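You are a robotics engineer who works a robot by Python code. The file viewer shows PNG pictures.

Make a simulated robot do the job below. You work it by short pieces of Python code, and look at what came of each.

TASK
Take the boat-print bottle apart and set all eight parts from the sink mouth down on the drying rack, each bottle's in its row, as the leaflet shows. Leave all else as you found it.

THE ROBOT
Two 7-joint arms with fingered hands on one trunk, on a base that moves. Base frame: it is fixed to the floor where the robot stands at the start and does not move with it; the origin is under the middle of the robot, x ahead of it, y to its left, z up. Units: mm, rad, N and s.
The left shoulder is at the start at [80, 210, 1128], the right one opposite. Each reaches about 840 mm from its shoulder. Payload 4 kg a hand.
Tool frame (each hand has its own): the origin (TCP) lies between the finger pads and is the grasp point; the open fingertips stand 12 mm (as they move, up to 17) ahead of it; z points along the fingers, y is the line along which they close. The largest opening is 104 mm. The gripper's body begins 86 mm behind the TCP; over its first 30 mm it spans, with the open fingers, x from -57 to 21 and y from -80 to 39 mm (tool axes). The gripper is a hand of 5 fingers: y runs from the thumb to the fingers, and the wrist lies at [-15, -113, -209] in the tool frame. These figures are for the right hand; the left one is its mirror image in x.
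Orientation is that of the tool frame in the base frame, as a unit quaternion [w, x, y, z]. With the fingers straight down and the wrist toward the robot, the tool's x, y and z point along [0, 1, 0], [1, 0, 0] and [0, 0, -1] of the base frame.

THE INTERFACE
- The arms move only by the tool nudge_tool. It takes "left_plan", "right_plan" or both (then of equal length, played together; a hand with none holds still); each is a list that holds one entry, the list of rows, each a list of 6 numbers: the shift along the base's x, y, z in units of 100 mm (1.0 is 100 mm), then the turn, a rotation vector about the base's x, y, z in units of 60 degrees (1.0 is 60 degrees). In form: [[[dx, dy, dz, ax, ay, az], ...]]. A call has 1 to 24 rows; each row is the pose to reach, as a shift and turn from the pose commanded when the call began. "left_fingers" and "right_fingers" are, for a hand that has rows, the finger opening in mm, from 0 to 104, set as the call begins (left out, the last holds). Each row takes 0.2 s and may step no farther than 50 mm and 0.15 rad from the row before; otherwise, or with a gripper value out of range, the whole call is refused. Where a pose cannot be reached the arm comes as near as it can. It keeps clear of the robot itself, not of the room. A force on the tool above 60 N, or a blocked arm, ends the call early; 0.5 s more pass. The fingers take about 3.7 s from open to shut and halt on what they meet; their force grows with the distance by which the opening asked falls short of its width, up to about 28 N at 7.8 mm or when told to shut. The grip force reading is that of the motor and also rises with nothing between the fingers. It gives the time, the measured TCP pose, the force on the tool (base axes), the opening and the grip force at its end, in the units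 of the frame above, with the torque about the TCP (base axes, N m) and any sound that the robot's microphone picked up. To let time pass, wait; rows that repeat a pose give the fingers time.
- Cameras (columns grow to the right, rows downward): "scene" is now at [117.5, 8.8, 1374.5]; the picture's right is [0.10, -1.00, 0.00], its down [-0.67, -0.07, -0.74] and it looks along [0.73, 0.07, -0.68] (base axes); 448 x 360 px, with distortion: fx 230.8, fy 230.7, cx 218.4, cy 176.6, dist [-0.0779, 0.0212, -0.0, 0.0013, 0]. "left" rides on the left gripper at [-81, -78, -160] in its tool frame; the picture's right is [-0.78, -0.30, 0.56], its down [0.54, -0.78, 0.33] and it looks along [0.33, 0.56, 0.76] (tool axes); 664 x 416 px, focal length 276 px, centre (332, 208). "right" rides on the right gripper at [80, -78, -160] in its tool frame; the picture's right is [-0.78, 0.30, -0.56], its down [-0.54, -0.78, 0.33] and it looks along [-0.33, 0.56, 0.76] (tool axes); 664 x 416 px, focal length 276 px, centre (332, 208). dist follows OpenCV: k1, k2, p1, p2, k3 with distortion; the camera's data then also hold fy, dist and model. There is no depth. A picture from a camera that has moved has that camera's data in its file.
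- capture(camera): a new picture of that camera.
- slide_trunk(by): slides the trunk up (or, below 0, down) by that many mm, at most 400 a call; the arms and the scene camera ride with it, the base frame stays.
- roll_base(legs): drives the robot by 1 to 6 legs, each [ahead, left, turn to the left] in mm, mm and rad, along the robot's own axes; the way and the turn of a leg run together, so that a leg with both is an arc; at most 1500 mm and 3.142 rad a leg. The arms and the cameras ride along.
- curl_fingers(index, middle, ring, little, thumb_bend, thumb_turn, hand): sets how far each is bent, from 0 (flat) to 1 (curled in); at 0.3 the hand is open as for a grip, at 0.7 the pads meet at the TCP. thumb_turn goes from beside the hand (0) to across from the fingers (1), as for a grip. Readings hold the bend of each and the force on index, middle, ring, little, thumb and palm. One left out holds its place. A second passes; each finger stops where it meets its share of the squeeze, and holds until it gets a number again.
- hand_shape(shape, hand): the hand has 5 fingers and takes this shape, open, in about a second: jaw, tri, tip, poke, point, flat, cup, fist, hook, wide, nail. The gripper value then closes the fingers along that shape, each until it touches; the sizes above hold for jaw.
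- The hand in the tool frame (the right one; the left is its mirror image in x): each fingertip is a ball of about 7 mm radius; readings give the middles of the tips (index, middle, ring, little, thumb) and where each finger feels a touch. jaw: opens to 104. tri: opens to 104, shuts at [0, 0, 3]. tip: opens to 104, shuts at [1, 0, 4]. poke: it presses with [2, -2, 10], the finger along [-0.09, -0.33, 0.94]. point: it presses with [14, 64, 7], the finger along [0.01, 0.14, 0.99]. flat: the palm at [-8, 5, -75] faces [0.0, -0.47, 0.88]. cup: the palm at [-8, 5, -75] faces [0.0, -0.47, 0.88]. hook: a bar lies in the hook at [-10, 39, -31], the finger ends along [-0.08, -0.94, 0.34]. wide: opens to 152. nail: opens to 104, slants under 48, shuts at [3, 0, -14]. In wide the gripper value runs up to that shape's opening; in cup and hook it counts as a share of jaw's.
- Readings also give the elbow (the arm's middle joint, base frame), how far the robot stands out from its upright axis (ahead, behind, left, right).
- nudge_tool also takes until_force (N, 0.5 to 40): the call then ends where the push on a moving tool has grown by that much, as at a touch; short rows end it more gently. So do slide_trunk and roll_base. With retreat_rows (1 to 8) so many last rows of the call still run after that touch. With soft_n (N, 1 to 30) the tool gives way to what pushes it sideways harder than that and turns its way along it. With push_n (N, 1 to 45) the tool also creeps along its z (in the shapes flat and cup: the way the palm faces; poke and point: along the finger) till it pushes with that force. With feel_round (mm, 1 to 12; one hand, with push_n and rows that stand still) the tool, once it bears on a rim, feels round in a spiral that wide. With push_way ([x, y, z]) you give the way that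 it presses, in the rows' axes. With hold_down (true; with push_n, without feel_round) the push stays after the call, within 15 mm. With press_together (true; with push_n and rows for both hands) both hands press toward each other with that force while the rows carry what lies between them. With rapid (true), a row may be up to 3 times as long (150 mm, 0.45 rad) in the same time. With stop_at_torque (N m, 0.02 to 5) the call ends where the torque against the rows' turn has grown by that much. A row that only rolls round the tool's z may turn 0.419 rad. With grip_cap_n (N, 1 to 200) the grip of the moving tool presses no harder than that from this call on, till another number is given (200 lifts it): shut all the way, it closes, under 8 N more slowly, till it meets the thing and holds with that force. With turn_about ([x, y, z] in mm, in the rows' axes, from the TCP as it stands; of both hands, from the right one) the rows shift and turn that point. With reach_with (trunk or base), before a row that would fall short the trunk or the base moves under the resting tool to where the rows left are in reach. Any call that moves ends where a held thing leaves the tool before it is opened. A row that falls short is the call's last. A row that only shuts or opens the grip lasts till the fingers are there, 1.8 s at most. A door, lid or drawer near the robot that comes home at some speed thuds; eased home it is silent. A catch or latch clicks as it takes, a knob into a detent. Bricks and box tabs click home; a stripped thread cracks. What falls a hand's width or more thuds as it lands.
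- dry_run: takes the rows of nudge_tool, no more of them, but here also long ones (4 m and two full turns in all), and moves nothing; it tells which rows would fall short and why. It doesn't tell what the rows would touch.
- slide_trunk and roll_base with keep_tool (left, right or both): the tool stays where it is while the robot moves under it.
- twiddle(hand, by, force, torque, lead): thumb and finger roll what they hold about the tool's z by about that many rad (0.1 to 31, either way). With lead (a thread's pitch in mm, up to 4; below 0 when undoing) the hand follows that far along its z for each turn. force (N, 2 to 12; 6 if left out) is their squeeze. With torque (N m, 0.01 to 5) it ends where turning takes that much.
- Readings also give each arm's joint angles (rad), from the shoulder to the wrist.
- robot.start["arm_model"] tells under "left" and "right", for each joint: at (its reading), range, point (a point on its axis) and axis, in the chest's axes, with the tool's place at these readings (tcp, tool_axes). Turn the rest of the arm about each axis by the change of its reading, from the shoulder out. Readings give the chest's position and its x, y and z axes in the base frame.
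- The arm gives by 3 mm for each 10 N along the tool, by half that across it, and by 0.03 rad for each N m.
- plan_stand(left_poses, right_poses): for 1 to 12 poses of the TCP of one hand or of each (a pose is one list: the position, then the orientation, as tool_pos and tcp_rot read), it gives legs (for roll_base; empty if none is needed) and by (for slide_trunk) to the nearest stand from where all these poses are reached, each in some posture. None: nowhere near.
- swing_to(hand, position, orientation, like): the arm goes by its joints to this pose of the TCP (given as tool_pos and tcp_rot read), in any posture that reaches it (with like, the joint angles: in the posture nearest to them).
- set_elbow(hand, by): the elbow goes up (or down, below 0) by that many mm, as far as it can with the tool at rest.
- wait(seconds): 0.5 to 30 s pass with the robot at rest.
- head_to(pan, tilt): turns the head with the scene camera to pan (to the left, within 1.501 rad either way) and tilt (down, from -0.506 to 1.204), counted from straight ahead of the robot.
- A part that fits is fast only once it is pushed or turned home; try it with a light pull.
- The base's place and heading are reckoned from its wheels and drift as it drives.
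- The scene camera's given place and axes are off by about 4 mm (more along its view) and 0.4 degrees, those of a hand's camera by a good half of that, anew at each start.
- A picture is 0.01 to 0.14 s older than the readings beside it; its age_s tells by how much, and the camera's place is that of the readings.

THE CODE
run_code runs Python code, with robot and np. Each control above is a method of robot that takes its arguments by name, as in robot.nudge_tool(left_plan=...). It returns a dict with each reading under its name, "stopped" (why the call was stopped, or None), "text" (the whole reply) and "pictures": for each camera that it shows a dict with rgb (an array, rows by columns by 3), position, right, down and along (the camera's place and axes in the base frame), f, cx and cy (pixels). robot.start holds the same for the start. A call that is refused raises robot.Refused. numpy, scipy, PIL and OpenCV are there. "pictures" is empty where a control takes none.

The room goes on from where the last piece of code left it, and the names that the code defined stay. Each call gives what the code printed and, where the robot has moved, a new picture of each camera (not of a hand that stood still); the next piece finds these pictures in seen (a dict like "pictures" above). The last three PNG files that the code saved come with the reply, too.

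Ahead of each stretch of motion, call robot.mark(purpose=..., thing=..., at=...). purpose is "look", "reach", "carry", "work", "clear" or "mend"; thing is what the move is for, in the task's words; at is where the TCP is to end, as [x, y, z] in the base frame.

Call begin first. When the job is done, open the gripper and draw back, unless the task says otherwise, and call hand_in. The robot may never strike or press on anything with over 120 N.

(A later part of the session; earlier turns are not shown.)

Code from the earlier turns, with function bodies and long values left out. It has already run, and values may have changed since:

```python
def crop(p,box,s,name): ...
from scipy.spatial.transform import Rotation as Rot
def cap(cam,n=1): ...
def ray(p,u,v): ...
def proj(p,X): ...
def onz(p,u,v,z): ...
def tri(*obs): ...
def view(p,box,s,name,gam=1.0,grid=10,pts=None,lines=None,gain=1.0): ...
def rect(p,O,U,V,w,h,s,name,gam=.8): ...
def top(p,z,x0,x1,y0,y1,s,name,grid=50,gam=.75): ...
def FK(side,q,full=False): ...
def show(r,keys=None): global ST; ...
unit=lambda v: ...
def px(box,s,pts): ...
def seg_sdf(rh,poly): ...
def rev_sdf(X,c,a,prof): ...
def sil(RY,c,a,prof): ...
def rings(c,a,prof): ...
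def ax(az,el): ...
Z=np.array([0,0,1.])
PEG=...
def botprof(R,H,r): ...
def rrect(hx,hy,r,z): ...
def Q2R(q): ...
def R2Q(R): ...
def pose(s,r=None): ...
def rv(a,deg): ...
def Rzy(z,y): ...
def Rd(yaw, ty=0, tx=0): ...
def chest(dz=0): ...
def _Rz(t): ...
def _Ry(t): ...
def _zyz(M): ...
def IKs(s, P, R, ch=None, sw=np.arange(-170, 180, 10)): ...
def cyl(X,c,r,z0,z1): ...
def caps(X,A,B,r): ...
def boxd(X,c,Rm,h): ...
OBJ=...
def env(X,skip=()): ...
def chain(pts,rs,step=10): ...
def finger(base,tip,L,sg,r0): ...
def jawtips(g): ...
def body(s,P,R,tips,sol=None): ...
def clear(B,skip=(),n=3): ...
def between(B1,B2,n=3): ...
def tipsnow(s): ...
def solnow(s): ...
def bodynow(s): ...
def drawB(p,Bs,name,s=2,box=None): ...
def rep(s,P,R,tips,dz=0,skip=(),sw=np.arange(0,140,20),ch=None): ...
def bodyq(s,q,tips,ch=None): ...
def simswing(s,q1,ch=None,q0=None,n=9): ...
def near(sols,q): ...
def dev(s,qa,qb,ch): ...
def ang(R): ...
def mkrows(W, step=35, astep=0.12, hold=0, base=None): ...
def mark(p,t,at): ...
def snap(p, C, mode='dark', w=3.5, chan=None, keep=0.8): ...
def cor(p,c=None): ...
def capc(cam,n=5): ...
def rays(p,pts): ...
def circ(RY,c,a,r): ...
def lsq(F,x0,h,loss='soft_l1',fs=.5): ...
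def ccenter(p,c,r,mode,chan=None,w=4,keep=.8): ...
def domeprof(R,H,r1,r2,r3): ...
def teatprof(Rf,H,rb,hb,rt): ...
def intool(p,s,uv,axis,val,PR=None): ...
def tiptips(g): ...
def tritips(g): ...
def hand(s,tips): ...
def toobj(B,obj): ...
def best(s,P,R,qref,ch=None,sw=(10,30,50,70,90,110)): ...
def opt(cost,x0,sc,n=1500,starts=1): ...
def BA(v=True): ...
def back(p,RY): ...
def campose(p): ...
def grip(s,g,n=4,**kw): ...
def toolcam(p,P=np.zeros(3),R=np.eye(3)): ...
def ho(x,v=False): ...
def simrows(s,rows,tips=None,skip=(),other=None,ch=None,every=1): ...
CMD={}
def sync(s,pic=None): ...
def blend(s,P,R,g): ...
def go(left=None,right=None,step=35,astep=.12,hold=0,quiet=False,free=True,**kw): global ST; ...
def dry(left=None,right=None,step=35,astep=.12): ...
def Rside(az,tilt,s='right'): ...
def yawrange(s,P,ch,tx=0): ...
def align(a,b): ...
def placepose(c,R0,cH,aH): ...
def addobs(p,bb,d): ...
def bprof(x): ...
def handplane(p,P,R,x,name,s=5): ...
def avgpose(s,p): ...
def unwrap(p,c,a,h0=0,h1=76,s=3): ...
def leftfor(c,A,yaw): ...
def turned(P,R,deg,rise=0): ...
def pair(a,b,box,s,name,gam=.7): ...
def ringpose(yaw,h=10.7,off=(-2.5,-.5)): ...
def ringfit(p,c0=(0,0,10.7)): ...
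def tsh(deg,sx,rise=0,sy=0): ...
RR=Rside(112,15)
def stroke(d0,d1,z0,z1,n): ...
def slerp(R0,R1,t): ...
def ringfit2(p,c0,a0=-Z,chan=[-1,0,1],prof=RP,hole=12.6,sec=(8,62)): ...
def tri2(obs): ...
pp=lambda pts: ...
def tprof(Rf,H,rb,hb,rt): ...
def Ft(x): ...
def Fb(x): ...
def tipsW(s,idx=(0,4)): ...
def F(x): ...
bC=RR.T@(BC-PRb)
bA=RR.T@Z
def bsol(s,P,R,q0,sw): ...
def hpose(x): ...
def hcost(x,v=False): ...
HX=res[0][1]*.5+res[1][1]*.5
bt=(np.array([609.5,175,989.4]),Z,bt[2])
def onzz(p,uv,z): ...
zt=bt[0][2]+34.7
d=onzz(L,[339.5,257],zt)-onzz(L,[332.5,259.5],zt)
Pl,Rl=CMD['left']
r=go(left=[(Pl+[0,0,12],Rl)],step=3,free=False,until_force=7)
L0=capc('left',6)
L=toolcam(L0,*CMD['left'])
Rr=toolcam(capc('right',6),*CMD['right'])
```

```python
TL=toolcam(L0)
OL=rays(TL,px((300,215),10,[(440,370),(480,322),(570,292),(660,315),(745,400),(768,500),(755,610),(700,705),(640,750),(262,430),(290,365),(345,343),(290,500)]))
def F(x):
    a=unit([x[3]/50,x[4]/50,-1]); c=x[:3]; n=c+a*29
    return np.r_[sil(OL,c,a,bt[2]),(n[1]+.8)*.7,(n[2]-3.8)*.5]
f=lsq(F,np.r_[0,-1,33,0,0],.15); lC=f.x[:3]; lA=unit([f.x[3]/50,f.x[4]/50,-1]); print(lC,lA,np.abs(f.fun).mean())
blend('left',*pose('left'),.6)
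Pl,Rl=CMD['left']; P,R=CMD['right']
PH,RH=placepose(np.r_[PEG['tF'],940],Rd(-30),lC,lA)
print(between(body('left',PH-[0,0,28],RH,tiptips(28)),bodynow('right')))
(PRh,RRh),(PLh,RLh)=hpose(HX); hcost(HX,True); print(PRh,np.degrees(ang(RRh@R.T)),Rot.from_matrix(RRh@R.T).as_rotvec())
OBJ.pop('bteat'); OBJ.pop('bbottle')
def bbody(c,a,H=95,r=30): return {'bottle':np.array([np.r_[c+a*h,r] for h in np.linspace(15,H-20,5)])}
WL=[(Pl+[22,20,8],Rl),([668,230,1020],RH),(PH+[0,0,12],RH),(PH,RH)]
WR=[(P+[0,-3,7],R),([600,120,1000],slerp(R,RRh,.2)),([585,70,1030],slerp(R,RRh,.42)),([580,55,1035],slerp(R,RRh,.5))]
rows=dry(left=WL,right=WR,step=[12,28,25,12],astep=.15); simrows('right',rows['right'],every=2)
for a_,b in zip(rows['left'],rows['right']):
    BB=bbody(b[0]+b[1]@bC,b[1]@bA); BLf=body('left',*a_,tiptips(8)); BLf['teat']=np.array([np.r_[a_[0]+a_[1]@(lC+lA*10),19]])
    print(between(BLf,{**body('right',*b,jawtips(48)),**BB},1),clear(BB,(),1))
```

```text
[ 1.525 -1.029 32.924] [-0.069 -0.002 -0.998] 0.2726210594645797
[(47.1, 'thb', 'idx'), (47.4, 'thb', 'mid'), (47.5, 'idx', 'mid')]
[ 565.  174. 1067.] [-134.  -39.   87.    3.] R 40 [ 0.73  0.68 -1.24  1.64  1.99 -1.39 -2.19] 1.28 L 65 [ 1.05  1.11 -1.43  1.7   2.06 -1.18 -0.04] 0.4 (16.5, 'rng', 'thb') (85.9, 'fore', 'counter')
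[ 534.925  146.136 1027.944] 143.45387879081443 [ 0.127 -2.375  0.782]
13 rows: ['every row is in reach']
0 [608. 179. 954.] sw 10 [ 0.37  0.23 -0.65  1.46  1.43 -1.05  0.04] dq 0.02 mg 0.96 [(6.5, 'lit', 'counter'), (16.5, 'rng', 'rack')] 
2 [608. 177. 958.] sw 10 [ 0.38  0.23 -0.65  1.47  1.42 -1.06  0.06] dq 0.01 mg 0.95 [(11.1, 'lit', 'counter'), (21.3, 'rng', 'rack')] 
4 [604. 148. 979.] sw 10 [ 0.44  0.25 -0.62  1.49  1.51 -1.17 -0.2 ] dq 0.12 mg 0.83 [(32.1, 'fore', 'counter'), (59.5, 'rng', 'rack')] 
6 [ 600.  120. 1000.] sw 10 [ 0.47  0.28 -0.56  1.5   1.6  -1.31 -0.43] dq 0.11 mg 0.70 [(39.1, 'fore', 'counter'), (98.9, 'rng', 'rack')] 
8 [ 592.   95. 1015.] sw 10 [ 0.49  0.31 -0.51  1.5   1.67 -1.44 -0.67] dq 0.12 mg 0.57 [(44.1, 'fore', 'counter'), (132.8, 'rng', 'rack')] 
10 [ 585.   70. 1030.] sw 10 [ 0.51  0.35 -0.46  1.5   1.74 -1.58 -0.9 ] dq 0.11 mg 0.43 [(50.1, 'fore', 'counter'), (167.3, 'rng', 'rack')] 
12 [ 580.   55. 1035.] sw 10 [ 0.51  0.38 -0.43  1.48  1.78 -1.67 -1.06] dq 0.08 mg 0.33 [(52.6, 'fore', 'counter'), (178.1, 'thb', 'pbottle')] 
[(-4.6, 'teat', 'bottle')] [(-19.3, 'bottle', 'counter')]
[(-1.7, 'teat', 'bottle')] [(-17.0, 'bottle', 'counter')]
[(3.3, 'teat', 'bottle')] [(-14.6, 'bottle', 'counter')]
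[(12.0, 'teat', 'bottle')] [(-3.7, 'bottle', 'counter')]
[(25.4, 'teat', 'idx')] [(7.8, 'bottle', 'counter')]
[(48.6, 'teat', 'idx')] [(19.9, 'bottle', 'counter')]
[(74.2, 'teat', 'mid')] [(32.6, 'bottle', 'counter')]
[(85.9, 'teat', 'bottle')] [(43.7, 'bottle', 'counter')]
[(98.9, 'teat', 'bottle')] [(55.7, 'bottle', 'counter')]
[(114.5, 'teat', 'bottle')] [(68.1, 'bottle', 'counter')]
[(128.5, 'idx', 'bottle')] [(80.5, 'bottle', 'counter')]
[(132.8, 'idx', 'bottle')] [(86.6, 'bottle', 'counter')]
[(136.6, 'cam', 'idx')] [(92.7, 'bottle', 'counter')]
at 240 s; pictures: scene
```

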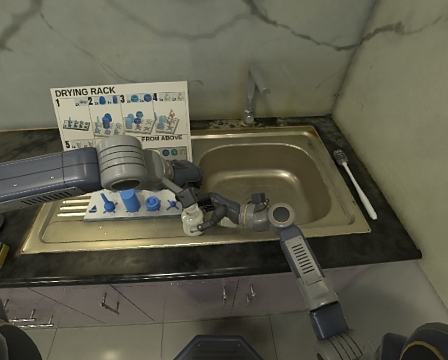

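```python
mark('carry','boat bottle teat',np.r_[PEG['tF'],945])
WL=[(Pl+[18,20,6],Rl),([666,229,1024],RH),(PH+[0,0,14],RH),(PH,RH)]
r=go(left=WL,step=[14,24,22,14]); print(r['left_fingertips'])
L0=capc('left',6); L=toolcam(L0,*CMD['left']); Rr=toolcam(capc('right',6),*CMD['right']); S=capc('scene',6)
Pl,Rl=CMD['left']; print(campose(L0)[0]-Pl)
LN_=rings(np.r_[PEG['tF'],912],Z,[(9.5,0),(9.5,6),(3,14)])+rings(Pl+Rl@lC,Rl@lA,bt[2])[::9]
view(L,(300,215,420,325),8,'a.png',gam=1.0,grid=10,lines=LN_)
u_,v_=proj(Rr,np.r_[PEG['tF'],940])[0].astype(int); view(Rr,(u_-45,v_-40,u_+45,v_+40),11,'b.png',gam=1.2,grid=10,lines=LN_)
u_,v_=proj(S,np.r_[PEG['tF'],935])[0].astype(int); view(S,(u_-25,v_-25,u_+25,v_+25),16,'c.png',gam=1,grid=10,lines=LN_)
```

```text
stopped: None t 241.6
left pos [679.8, 238.3, 972.5] rot [0.014, 0.866, 0.499, -0.03] F [-0.1, -0.4, 1.0] T [0.01, -0.01, 0.0] gap 5.9 grip 7.1 ff [5.9, 0.1, 0.0, 0.1, 6.0, 0.0] q [0.92, 1.422, -1.691, 1.759, 1.206, -0.86, 0.431] elb [413.2, 557.6, 1205.7]
{'left_touch': [[-0.2, 4.2, 3.7], None, None, None, [-0.3, -6.5, 3.3]], 'right_touch': [[5.5, 21.6, 2.5], [-11.3, 24.0, 3.1], [-27.8, 25.9, 0.5], [-42.9, 22.5, -11.2], [-1.7, -32.3, -2.7]], "left joints allow a turn about the tool's z of": [2.967, -2.793]}
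[[-0.9, 9.1, 3.6], [7.7, -2.4, -59.5], [24.9, -4.0, -66.3], [36.3, -6.0, -71.7], [-0.7, -11.2, 3.7]]
[ 0.033  1.073 -0.864]
at 242 s; pictures: scene, left, a.png, b.png, c.png
```

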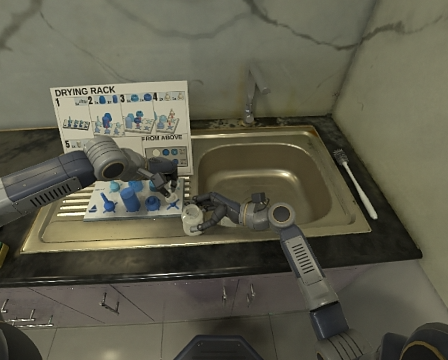

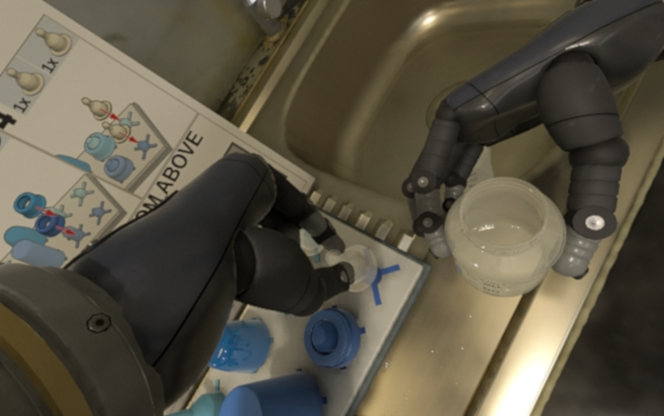

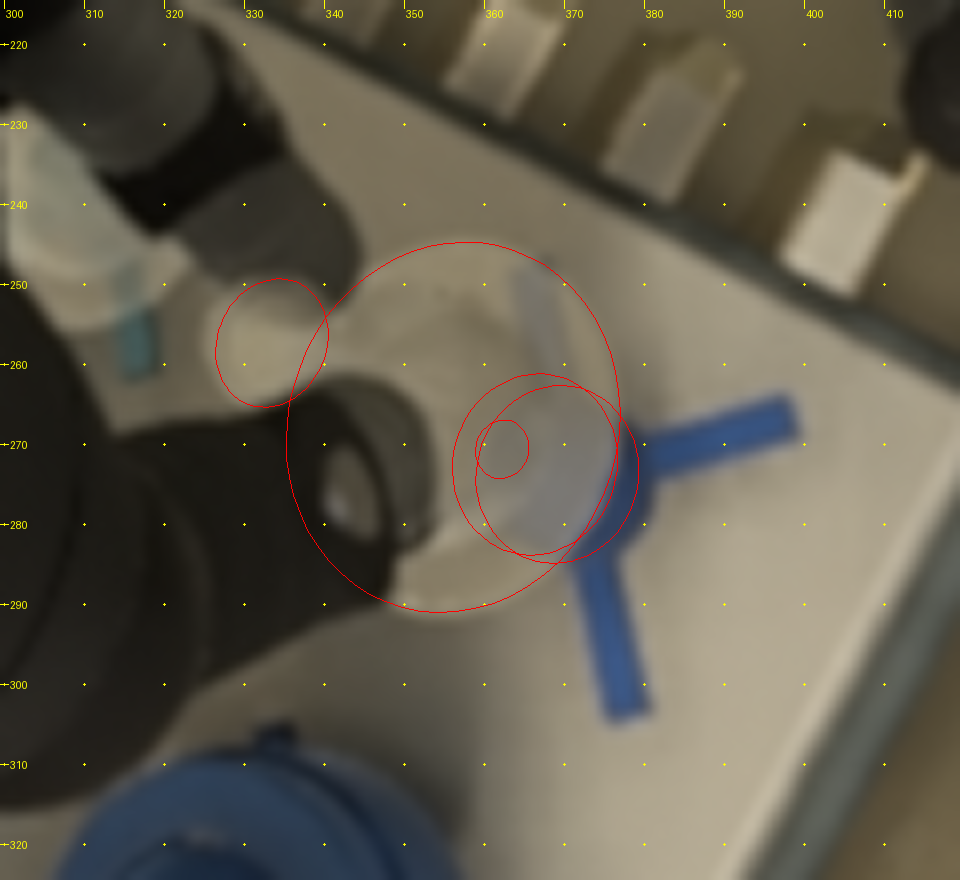

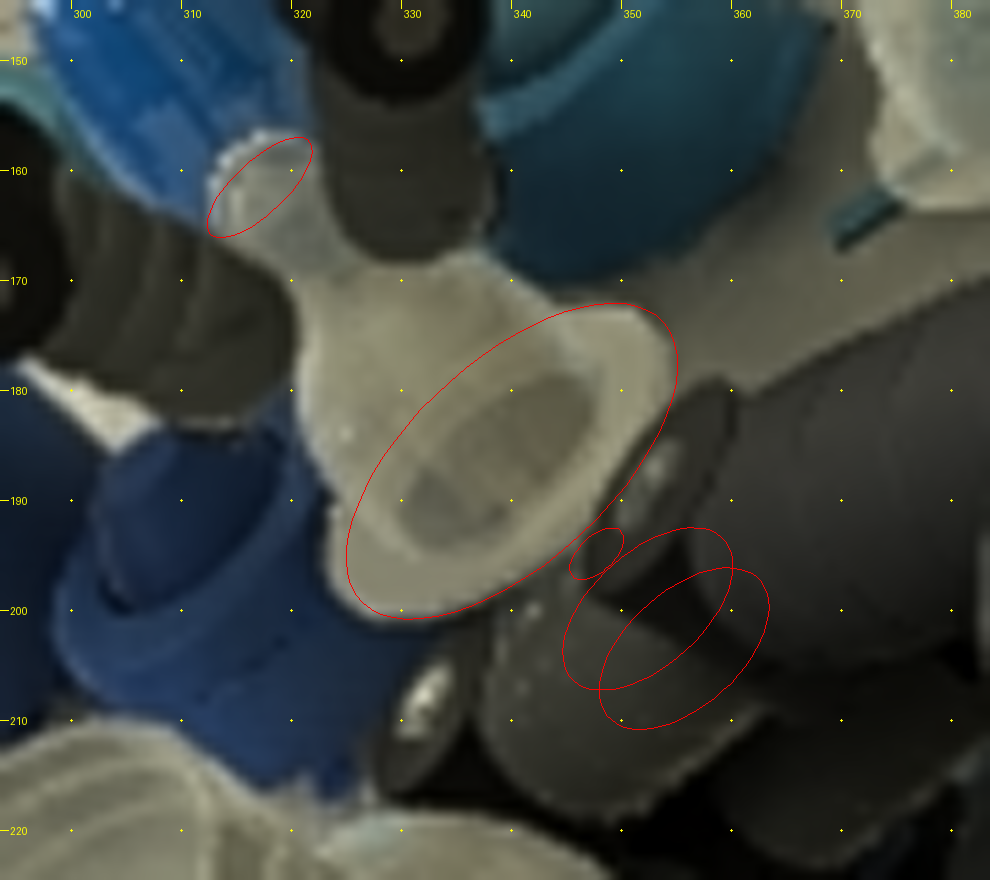

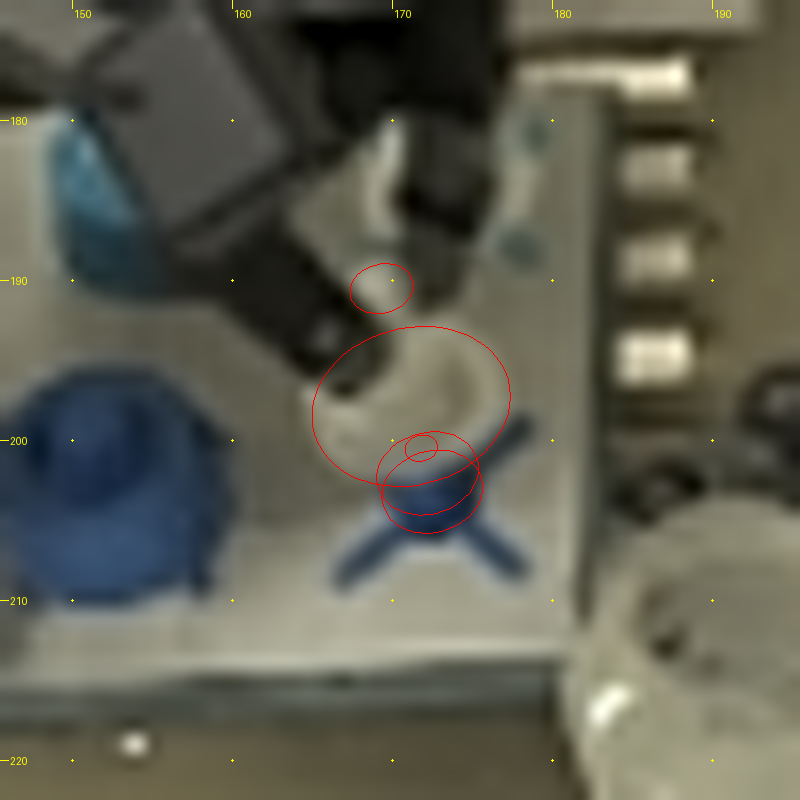

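```python
LB2=L
Pl,Rl=CMD['left']; d=np.array([-.9,-.3,0])
r=go(left=[(Pl+d+[0,0,-13],Rl),(Pl+d+[0,0,-32],Rl)],step=[5,3.5],free=False,until_force=1.6)
L0=capc('left',6); L=toolcam(L0,*CMD['left']); R0_=capc('right',6); Rr=toolcam(R0_,*CMD['right']); Pl,Rl=CMD['left']; print(campose(L0)[0]-Pl,Pl+Rl@lC)
view(L,(300,215,420,325),8,'a.png',gam=1.0,grid=10,lines=rings(Pl+Rl@lC,Rl@lA,bt[2])[::9])
# boat bottle in the right hand
P,R=CMD['right']; BPf=[(25.5,0),(29.5,6),(29.4,20),(27.9,35),(26.5,48),(29.4,62),(27.4,74),(18,83),(18,95)]
LN_=rings(P+R@bC,R@bA,BPf); LN_=[LN_[i] for i in (1,5,7,8)]
view(LB2,(425,160,595,315),6,'b.png',gam=1,grid=10,lines=LN_)
view(Rr,(255,195,425,345),6,'c.png',gam=1.1,grid=10,lines=LN_)
```

```text
left resync, off by [ 1.1 -0.4  3.2]
stopped: stopped in row 9 (left hand): the force on the tool changed by as much as was asked; the commanded pose now lies on the row's line, as far along as the tool got t 244.2
left pos [680.4, 238.4, 944.0] rot [0.014, 0.866, 0.499, -0.03] F [0.0, -0.4, 1.6] T [0.0, -0.05, -0.04] gap 5.8 grip 7.3 ff [6.1, 0.0, 0.0, 0.0, 6.6, 0.0] q [0.916, 1.361, -1.752, 1.733, 1.131, -0.81, 0.44] elb [411.2, 557.8, 1191.7]
{'left_touch': [[0.6, 5.2, 4.1], None, None, None, [-0.7, -6.3, 3.2]], 'right_touch': [[6.0, 22.3, 2.8], [-11.3, 23.9, 2.5], [-27.9, 26.6, 0.0], [-43.0, 21.7, -10.3], [0.3, -30.8, -2.4]], "left joints allow a turn about the tool's z of": [2.967, -2.793], 'stopped in row 9 (left hand)': "the force on the tool changed by as much as was asked; the commanded pose now lies on the row's line, as far along as the tool got"}
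[-0.481  1.28  -0.272] [679.022 238.449 911.054]
at 244 s; pictures: scene, left, a.png, b.png, c.png
```

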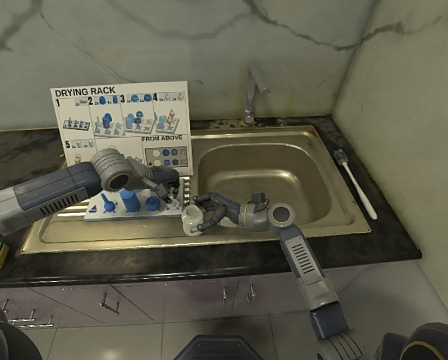

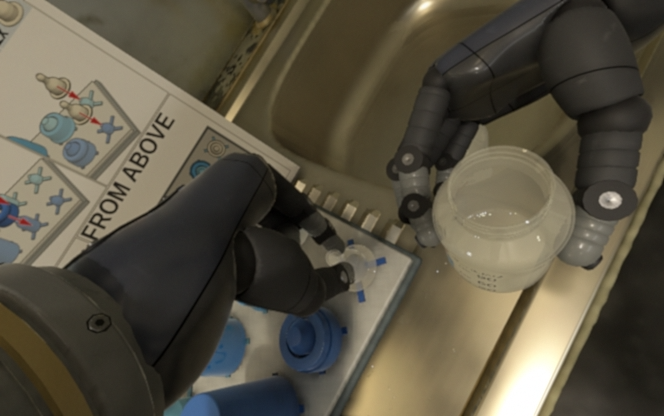

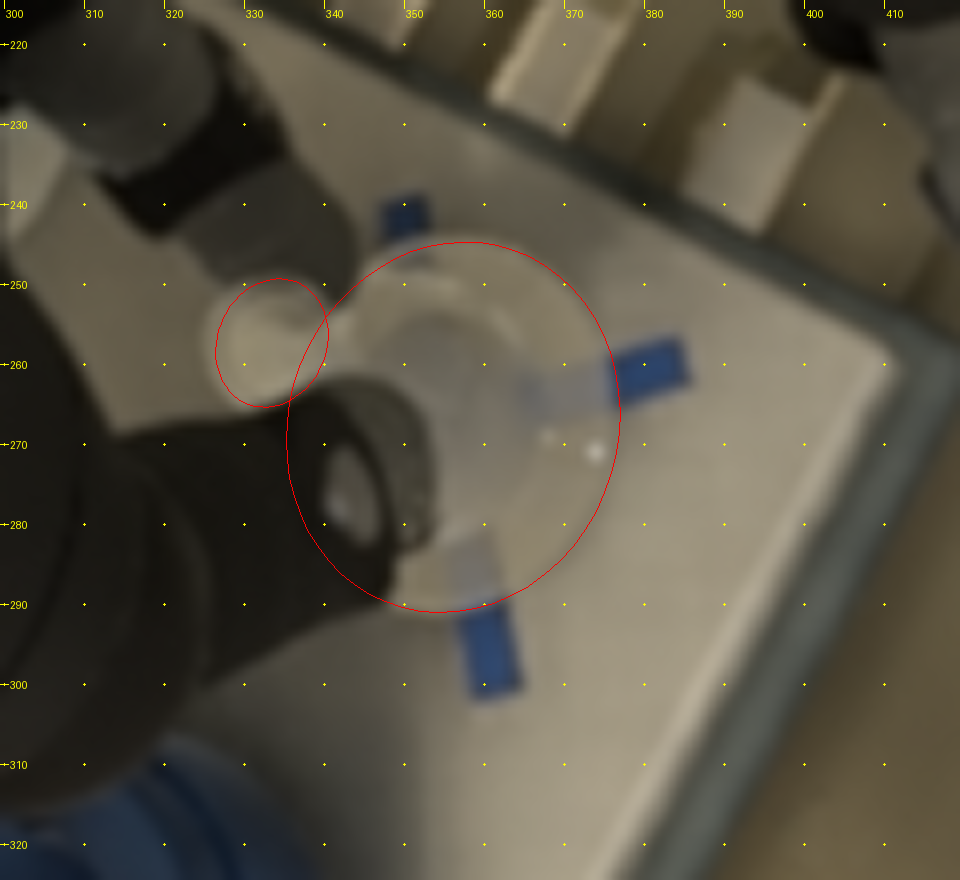

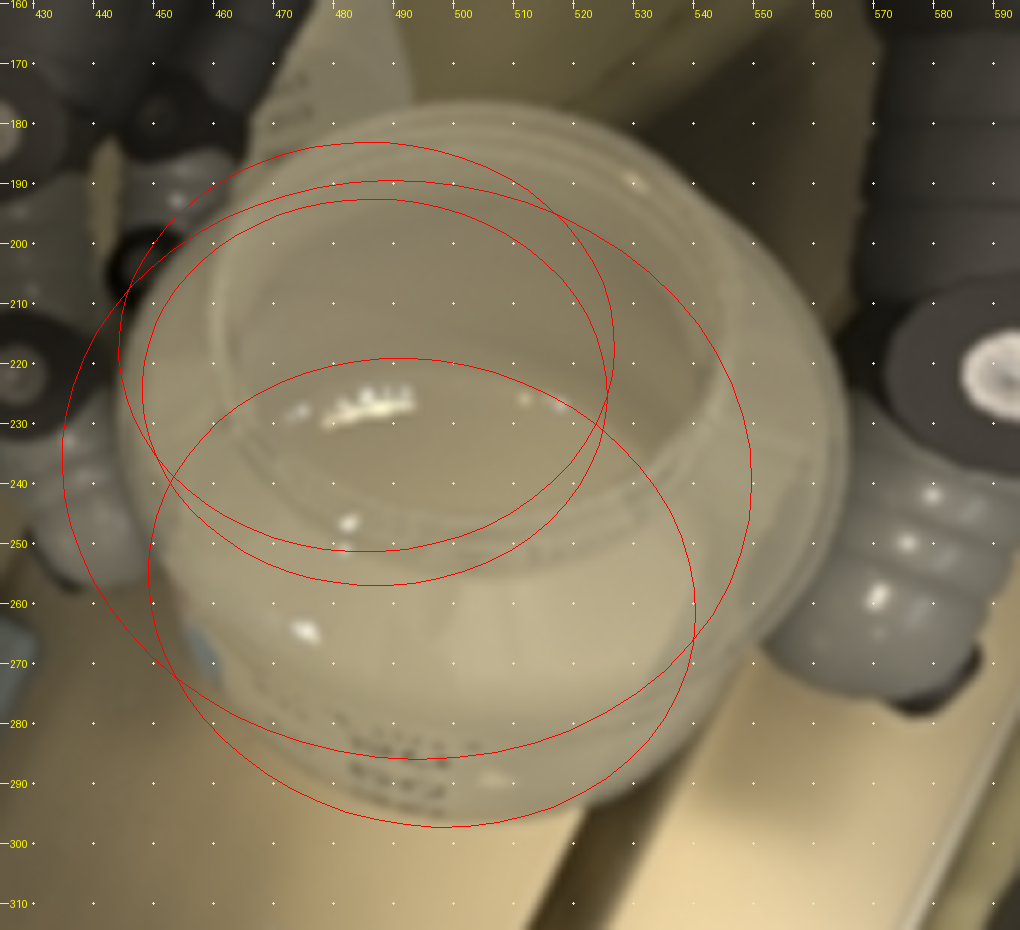

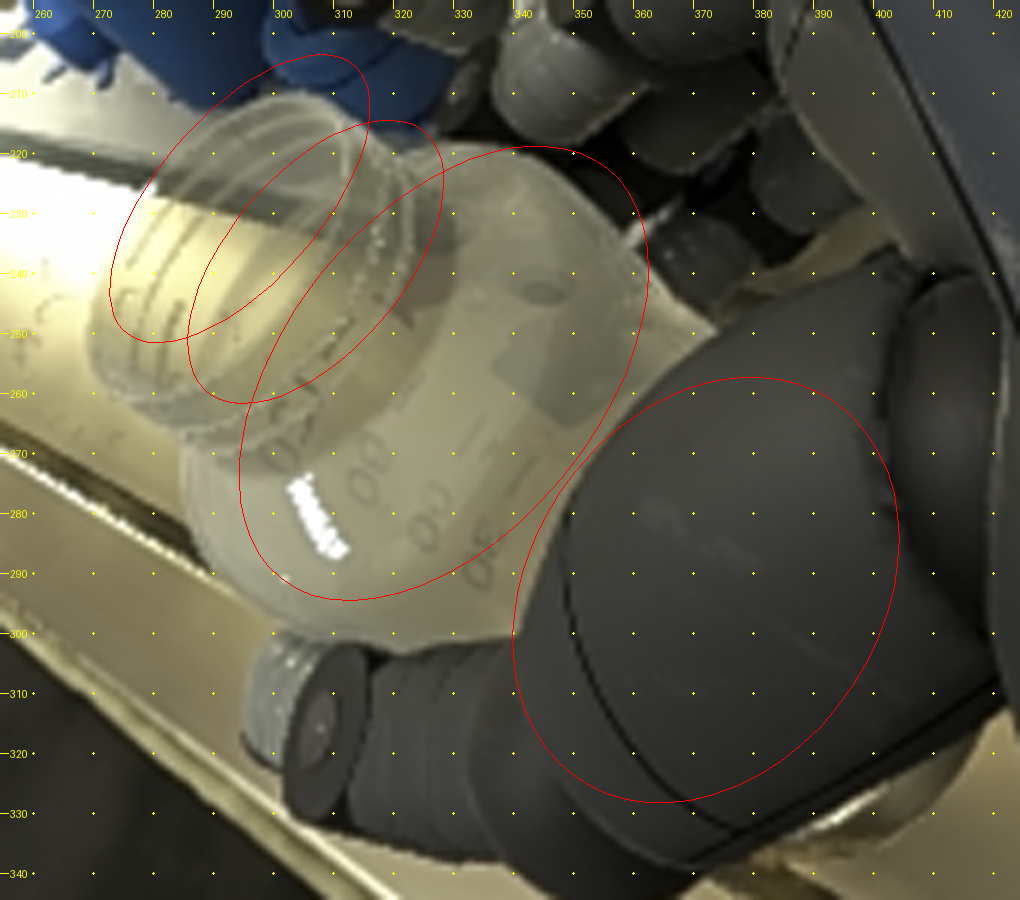

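```python
OA=rays(LB2,px((425,160),6,[(500,100),(380,118),(280,170),(620,128),(740,222),(820,320),(850,440),(820,570),(750,660),(680,760),(600,803),(480,823),(350,795),(240,710),(165,580),(120,450),(135,320),(200,230)]))
OB=rays(Rr,px((255,195),6,[(285,88),(220,112),(130,220),(88,330),(110,400),(180,480),(215,560),(300,620),(400,645),(340,110),(440,142),(540,160),(625,235),(700,320)]))
BPf=[(25.5,0),(28.5,2.5),(29.5,6),(29.4,20),(27.9,35),(26.5,48),(29.4,62),(28.8,70),(26,76),(18,83),(18,95)]
def F(x):
    a=unit([x[3]/50,x[4]/50,1]); c=x[:3]
    return np.r_[sil(OA,c+x[5:8],a,BPf),sil(OB,c,a,BPf),(c[2]-894)*1,x[5:8]*.4]
f=lsq(F,np.r_[607,173,894,0,0,0,0,0],.2); c=f.x[:3]; a=unit([f.x[3]/50,f.x[4]/50,1]); print(f.x,np.abs(f.fun).mean())
P,R=CMD['right']; bC=R.T@(c-P); bA=R.T@a; print(bC,bA)
OBJ['ptF']=(list(PEG['tF']),18,909,953)
def hpose(x):
    c=x[:3]; a=ax(x[3],x[4])
    R_=rv(a,np.degrees(x[5]))@align(Z,a)@align(RR@bA,Z)@RR; P_=c-R_@bC
    RL=rv(a,np.degrees(x[6]))@align(-Z,a)@Rd(-45); PL=c+a*9
    return (P_,R_),(PL,RL)
for x in (HX,np.r_[590,150,1075,np.radians([-128,-32,80,0])],np.r_[590,160,1070,np.radians([-130,-25,75,0])],np.r_[590,160,1070,np.radians([-130,-25,75,15])],np.r_[590,160,1070,np.radians([-130,-25,75,-15])],np.r_[590,160,1070,np.radians([-130,-25,75,-30])]): hcost(x,True)
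```

```text
[607.529 176.556 894.078  -1.265  -1.775  -1.002  -4.291   1.35 ] 0.5077077249865702
[-56.088  -1.347  12.005] [ 0.959 -0.037 -0.282]
[ 565.  174. 1067.] [-134.  -39.   87.    3.] R 40 [ 0.78  0.67 -1.27  1.67  2.   -1.35 -2.18] 1.28 L 65 [ 1.04  1.11 -1.43  1.7   2.06 -1.18 -0.04] 0.41 (17.1, 'rng', 'thb') (86.2, 'fore', 'counter')
[ 590.  150. 1075.] [-128.  -32.   80.    0.] R 40 [ 0.53  0.78 -1.03  1.3   2.2  -1.7  -2.16] 1.83 L 65 [ 0.98  1.09 -1.45  1.63  2.15 -1.07 -0.05] 0.46 (27.3, 'rng', 'thb') (79.2, 'fore', 'counter')
[ 590.  160. 1070.] [-130.  -25.   75.    0.] R 40 [ 0.51  0.78 -1.03  1.3   2.21 -1.67 -2.02] 1.68 L 65 [ 0.99  1.06 -1.47  1.54  2.26 -1.14 -0.11] 0.55 (28.0, 'rng', 'thb') (78.5, 'fore', 'counter')
[ 590.  160. 1070.] [-130.  -25.   75.   15.] R 40 [ 0.51  0.78 -1.03  1.3   2.21 -1.67 -2.02] 1.68 L 65 [ 0.95  1.04 -1.47  1.44  2.43 -1.21 -0.46] 0.75 (36.7, 'lit', 'idx') (72.2, 'wrist', 'pcF')
[ 590.  160. 1070.] [-130.  -25.   75.  -15.] R 40 [ 0.51  0.78 -1.03  1.3   2.21 -1.67 -2.02] 1.68 L 65 [ 0.99  1.1  -1.44  1.62  2.09 -1.13  0.27] 0.49 (18.0, 'rng', 'thb') (78.5, 'fore', 'counter')
[ 590.  160. 1070.] [-130.  -25.   75.  -30.] R 40 [ 0.51  0.78 -1.03  1.3   2.21 -1.67 -2.02] 1.68 L 65 [ 0.96  1.14 -1.4   1.67  1.93 -1.19  0.63] 0.57 (8.6, 'rng', 'thb') (78.5, 'fore', 'counter')
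at 244 s; pictures: none, as the robot has not moved
```

```python
res=opt(lambda x:hcost(x)+max(0,635-x[0])*.01+max(0,x[1]-160)*.005,lambda k:HX+[70,-25,0,0,0,.2,.15],[30,30,30,.3,.3,.4,.4],n=250,starts=3)
for c_,x in res: print(round(c_,2),end=' '); hcost(x,True)
HX2=res[0][1].copy(); HX2[6]+=np.radians(8); hcost(HX2,True)
(PRh,RRh),(PLh,RLh)=hpose(HX2); a=RLh[:,2]
Pl,Rl=CMD['left']; P,R=CMD['right']
WL=[(Pl+[0,0,30],Rl),([680,255,1060],slerp(Rl,RLh,.25)),(PLh-a*85+[-10,10,0],slerp(Rl,RLh,.7)),(PLh-a*62,RLh),(PLh-a*45,RLh)]
WR=[(P+[0,-4,14],R),([606,120,1000],slerp(R,RRh,.25)),(PRh+[0,-15,0],slerp(R,RRh,.7)),(PRh,RRh),(PRh,RRh)]
rows=dry(left=WL,right=WR,step=[12,28,28,25,20],astep=.17); simrows('right',rows['right'],every=3); simrows('left',rows['left'],every=3)
for a_,b in zip(rows['left'],rows['right']):
    BB=bbody(b[0]+b[1]@bC,b[1]@bA); BLf=body('left',*a_,tiptips(60))
    print(between(BLf,{**body('right',*b,jawtips(48)),**BB},1),clear(BB,(),1))
```

```text
1.89 [ 635.  157. 1064.] [-126.  -43.  104.    2.] R 40 [ 0.57  0.78 -1.04  1.38  1.99 -1.5  -2.37] 1.39 L 65 [ 0.88  1.14 -1.38  1.51  2.05 -1.08 -0.15] 0.49 (16.2, 'rng', 'thb') (82.9, 'fore', 'counter')
1.92 [ 636.  154. 1062.] [-129.  -45.   99.    4.] R 40 [ 0.62  0.75 -1.08  1.4   2.01 -1.45 -2.41] 1.39 L 65 [ 0.83  1.16 -1.35  1.49  2.02 -1.13 -0.15] 0.53 (16.0, 'rng', 'thb') (75.0, 'cam', 'counter')
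1.94 [ 635.  143. 1052.] [-127.  -43.  103.    4.] R 40 [ 0.64  0.76 -1.08  1.4   1.97 -1.49 -2.4 ] 1.39 L 65 [ 0.83  1.12 -1.39  1.48  2.05 -1.07 -0.2 ] 0.54 (16.2, 'rng', 'thb') (76.5, 'cam', 'counter')
[ 635.  157. 1064.] [-126.  -43.  104.   10.] R 40 [ 0.57  0.78 -1.04  1.38  1.99 -1.5  -2.37] 1.39 L 65 [ 0.86  1.13 -1.38  1.45  2.15 -1.12 -0.36] 0.58 (21.5, 'rng', 'thb') (82.9, 'fore', 'counter')
20 rows: ['every row is in reach']
0 [608. 178. 956.] sw 10 [ 0.37  0.23 -0.65  1.47  1.42 -1.05  0.06] dq 0.02 mg 0.96 [(8.8, 'lit', 'counter'), (18.5, 'rng', 'rack')] 
3 [607. 162. 974.] sw 10 [ 0.39  0.25 -0.61  1.49  1.47 -1.13 -0.1 ] dq 0.18 mg 0.88 [(30.2, 'fore', 'counter'), (45.5, 'rng', 'rack')] 
6 [ 606.  120. 1000.] sw 10 [ 0.4   0.32 -0.5   1.46  1.63 -1.34 -0.59] dq 0.15 mg 0.67 [(36.3, 'fore', 'counter'), (95.6, 'rng', 'ptF')] 
9 [ 607.  117. 1010.] sw 10 [ 0.31  0.4  -0.4   1.38  1.71 -1.48 -1.06] dq 0.15 mg 0.52 [(38.7, 'fore', 'counter'), (109.9, 'rng', 'ptF')] 
12 [ 607.  113. 1020.] sw 10 [ 0.25  0.49 -0.34  1.34  1.73 -1.64 -1.49] dq 0.14 mg 0.37 [(44.4, 'fore', 'counter'), (127.3, 'thb', 'rack')] 
15 [ 608.  118. 1023.] sw 10 [ 0.2   0.54 -0.32  1.34  1.68 -1.75 -1.9 ] dq 0.13 mg 0.26 [(49.2, 'fore', 'counter'), (125.4, 'thb', 'rack')] 
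18 [ 608.  127. 1023.] sw 10 [ 0.16  0.57 -0.31  1.38  1.59 -1.82 -2.3 ] dq 0.13 mg 0.19 [(52.5, 'fore', 'counter'), (118.2, 'thb', 'ptF')] 
19 [ 608.  127. 1023.] sw 10 [ 0.16  0.57 -0.31  1.38  1.59 -1.82 -2.3 ] dq 0.00 mg 0.19 [(52.5, 'fore', 'counter'), (118.2, 'thb', 'ptF')] 
0 [680. 238. 954.] sw 90 [ 0.9   1.42 -1.75  1.73  1.19 -0.8   0.44] dq 0.06 mg 0.75 [(-11.1, 'thb', 'ptF'), (28.0, 'thb', 'prF')] 
3 [680. 243. 996.] sw 90 [ 0.94  1.49 -1.67  1.73  1.39 -0.84  0.32] dq 0.15 mg 0.67 [(30.4, 'thb', 'ptF'), (55.7, 'idx', 'ptB')] 
6 [ 680.  255. 1060.] sw 85 [ 1.    1.52 -1.5   1.64  1.76 -0.97  0.03] dq 0.13 mg 0.64 [(94.8, 'thb', 'ptF'), (102.2, 'thb', 'pcF')] 
9 [ 670.  237. 1084.] sw 85 [ 1.    1.54 -1.48  1.58  2.01 -0.98 -0.12] dq 0.08 mg 0.63 [(118.3, 'thb', 'ptF'), (132.0, 'thb', 'pcF')] 
12 [ 660.  219. 1108.] sw 85 [ 0.98  1.54 -1.48  1.52  2.23 -1.02 -0.24] dq 0.07 mg 0.62 [(142.6, 'thb', 'ptF'), (162.2, 'thb', 'pcF')] 
15 [ 657.  203. 1109.] sw 85 [ 0.94  1.5  -1.51  1.44  2.41 -1.05 -0.38] dq 0.06 mg 0.45 [(145.5, 'thb', 'ptF'), (167.0, 'lit', 'ptB')] 
18 [ 657.  189. 1100.] sw 85 [ 0.88  1.44 -1.56  1.33  2.57 -1.11 -0.53] dq 0.05 mg 0.29 [(138.3, 'thb', 'ptF'), (151.5, 'lit', 'ptB')] 
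19 [ 650.  179. 1089.] sw 85 [ 0.88  1.42 -1.58  1.37  2.55 -1.07 -0.54] dq 0.04 mg 0.31 [(131.1, 'thb', 'ptF'), (142.7, 'lit', 'ptB')] 
[(47.7, 'thb', 'idx')] [(-17.3, 'bottle', 'counter')]
[(48.7, 'thb', 'idx')] [(-12.6, 'bottle', 'counter')]
[(49.9, 'thb', 'idx')] [(-7.9, 'bottle', 'counter')]
[(65.0, 'idx', 'mid')] [(1.1, 'bottle', 'counter')]
[(78.4, 'idx', 'mid')] [(11.3, 'bottle', 'counter')]
[(93.1, 'idx', 'mid')] [(22.4, 'bottle', 'counter')]
[(108.9, 'idx', 'mid')] [(34.8, 'bottle', 'counter')]
[(102.2, 'idx', 'mid')] [(42.9, 'bottle', 'counter')]
[(96.0, 'idx', 'rng')] [(51.6, 'bottle', 'counter')]
[(89.4, 'idx', 'rng')] [(60.9, 'bottle', 'counter')]
[(84.5, 'idx', 'rng')] [(70.4, 'bottle', 'counter')]
[(80.1, 'idx', 'lit')] [(80.2, 'bottle', 'counter')]
[(75.7, 'idx', 'lit')] [(88.9, 'bottle', 'counter')]
[(73.4, 'idx', 'lit')] [(90.0, 'bottle', 'counter')]
[(63.7, 'idx', 'bottle')] [(88.0, 'bottle', 'counter')]
[(53.9, 'idx', 'bottle')] [(86.2, 'bottle', 'counter')]
[(45.9, 'idx', 'bottle')] [(84.6, 'bottle', 'counter')]
[(40.2, 'idx', 'bottle')] [(83.3, 'bottle', 'counter')]
[(36.8, 'thb', 'bottle')] [(82.3, 'bottle', 'counter')]
[(22.7, 'thb', 'bottle')] [(82.3, 'bottle', 'counter')]
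at 244 s; pictures: scene
```

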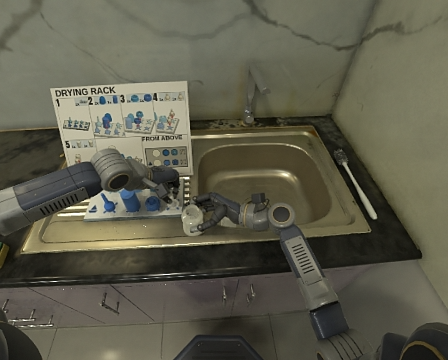

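```python
mark('clear','boat bottle teat',Pl+[0,0,30])
r=grip('left',26,n=1)
if r['left_finger_gap']>20:
    mark('carry','boat bottle',PRh)
    r=go(left=WL,right=WR,step=[12,28,28,25,20],astep=.17,rapid=True,left_fingers=96)
    r=robot.hand_shape(shape='tri',hand='left'); show(r); print(r['left_fingertips'])
L0=capc('left',6); R0_=capc('right',6); print(campose(L0)[0]-CMD['left'][0],campose(R0_)[0]-CMD['right'][0])
L=toolcam(L0,*CMD['left']); Rr=toolcam(R0_,*CMD['right']); S=capc('scene',6)
P,R=CMD['right']; LN_=rings(P+R@bC,R@bA,BPf); LN_=[LN_[i] for i in (0,2,6,10)]; tp=tipsW('left',(0,1,4))
view(L,(290,190,450,340),6,'a.png',gam=.9,grid=10,lines=LN_,pts=tp)
view(Rr,(255,195,525,395),4,'b.png',gam=.9,grid=10,lines=LN_,pts=tp)
u_,v_=proj(S,P+R@bC)[0].astype(int); view(S,(u_-40,v_-30,u_+50,v_+55),11,'c.png',gam=1,grid=10,lines=LN_,pts=tp)
```

```text
stopped: None t 245.9
left pos [680.4, 238.8, 943.4] rot [0.014, 0.866, 0.499, -0.03] F [0.2, 0.6, 0.1] T [-0.01, 0.02, 0.0] gap 25.9 grip 0.1 ff [0.0, 0.0, 0.0, 0.0, 0.0, 0.0] q [0.92, 1.36, -1.752, 1.737, 1.127, -0.808, 0.442] elb [411.6, 554.3, 1187.8]
{'left_mean force': [-0.02, 0.06, 0.39], 'right_mean force': [0.93, 0.01, -0.1], 'right_touch': [[5.4, 21.6, 3.2], [-12.3, 24.3, 3.3], [-28.1, 26.4, 0.1], [-43.0, 21.3, -10.9], [-0.4, -32.4, -2.4]], "left joints allow a turn about the tool's z of": [2.967, -2.793]}
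[[-1.0, 20.4, 3.2], [8.6, -3.5, -48.1], [25.3, -6.2, -55.5], [35.6, -7.6, -62.8], [-0.3, -20.7, 2.8]]
stopped: None t 250.4
left pos [647.6, 178.4, 1088.5] rot [0.245, 0.872, 0.273, -0.324] F [0.1, -0.6, -0.2] T [-0.02, 0.03, 0.02] gap 94.0 grip 0.1 ff [0.0, 0.0, 0.0, 0.0, 0.1, 0.0] q [0.859, 1.164, -1.278, 1.391, 2.173, -1.229, -0.339] elb [414.5, 530.5, 1122.8]
right pos [607.1, 127.9, 1023.5] rot [0.355, -0.413, 0.756, 0.363] F [-0.1, 0.3, 0.1] T [0.04, -0.03, -0.02] gap 44.2 grip 15.6 ff [9.6, 4.8, 1.3, 1.5, 16.3, 0.1] q [0.316, 0.609, -0.562, 1.393, 1.703, -1.728, -2.297] elb [398.2, -167.4, 995.6]
{'right_touch': [[6.4, 21.3, 3.4], [-10.6, 22.9, 3.1], [-27.0, 26.1, 0.3], [-42.6, 21.4, -9.6], [-0.2, -31.9, -4.2]], "left joints allow a turn about the tool's z of": [1.222, -1.222], "right joints allow a turn about the tool's z of": [4.712, -1.222]}
stopped: None t 251.3
left pos [648.0, 178.5, 1088.6] rot [0.245, 0.872, 0.274, -0.323] F [0.2, -0.5, -0.2] T [0.02, 0.0, -0.01] gap 95.2 grip 0.0 ff [0.0, 0.0, 0.0, 0.0, 0.1, 0.0] q [0.859, 1.166, -1.278, 1.391, 2.173, -1.229, -0.339] elb [417.4, 531.0, 1127.3]
right pos [607.5, 127.9, 1023.5] rot [0.355, -0.412, 0.756, 0.364] F [0.4, 0.2, 0.2] T [-0.01, 0.0, 0.01] gap 44.2 grip 16.0 ff [9.7, 4.9, 1.3, 1.4, 16.2, 0.0] q [0.318, 0.611, -0.562, 1.391, 1.703, -1.726, -2.295] elb [398.2, -167.4, 995.6]
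{'right_touch': [[6.7, 21.6, 2.6], [-10.3, 23.4, 3.4], [-26.7, 26.0, -0.2], [-42.0, 22.0, -9.9], [0.3, -32.6, -3.4]]}
[[-7.8, 58.9, 2.5], [9.2, 55.4, 3.3], [24.6, -6.8, -55.5], [36.0, -7.8, -62.0], [0.2, -59.2, 2.5]]
[-0.807 -0.758 -2.158] [-0.966 -0.194  0.028]
at 255 s; pictures: scene, right, left, a.png, b.png, c.png
```

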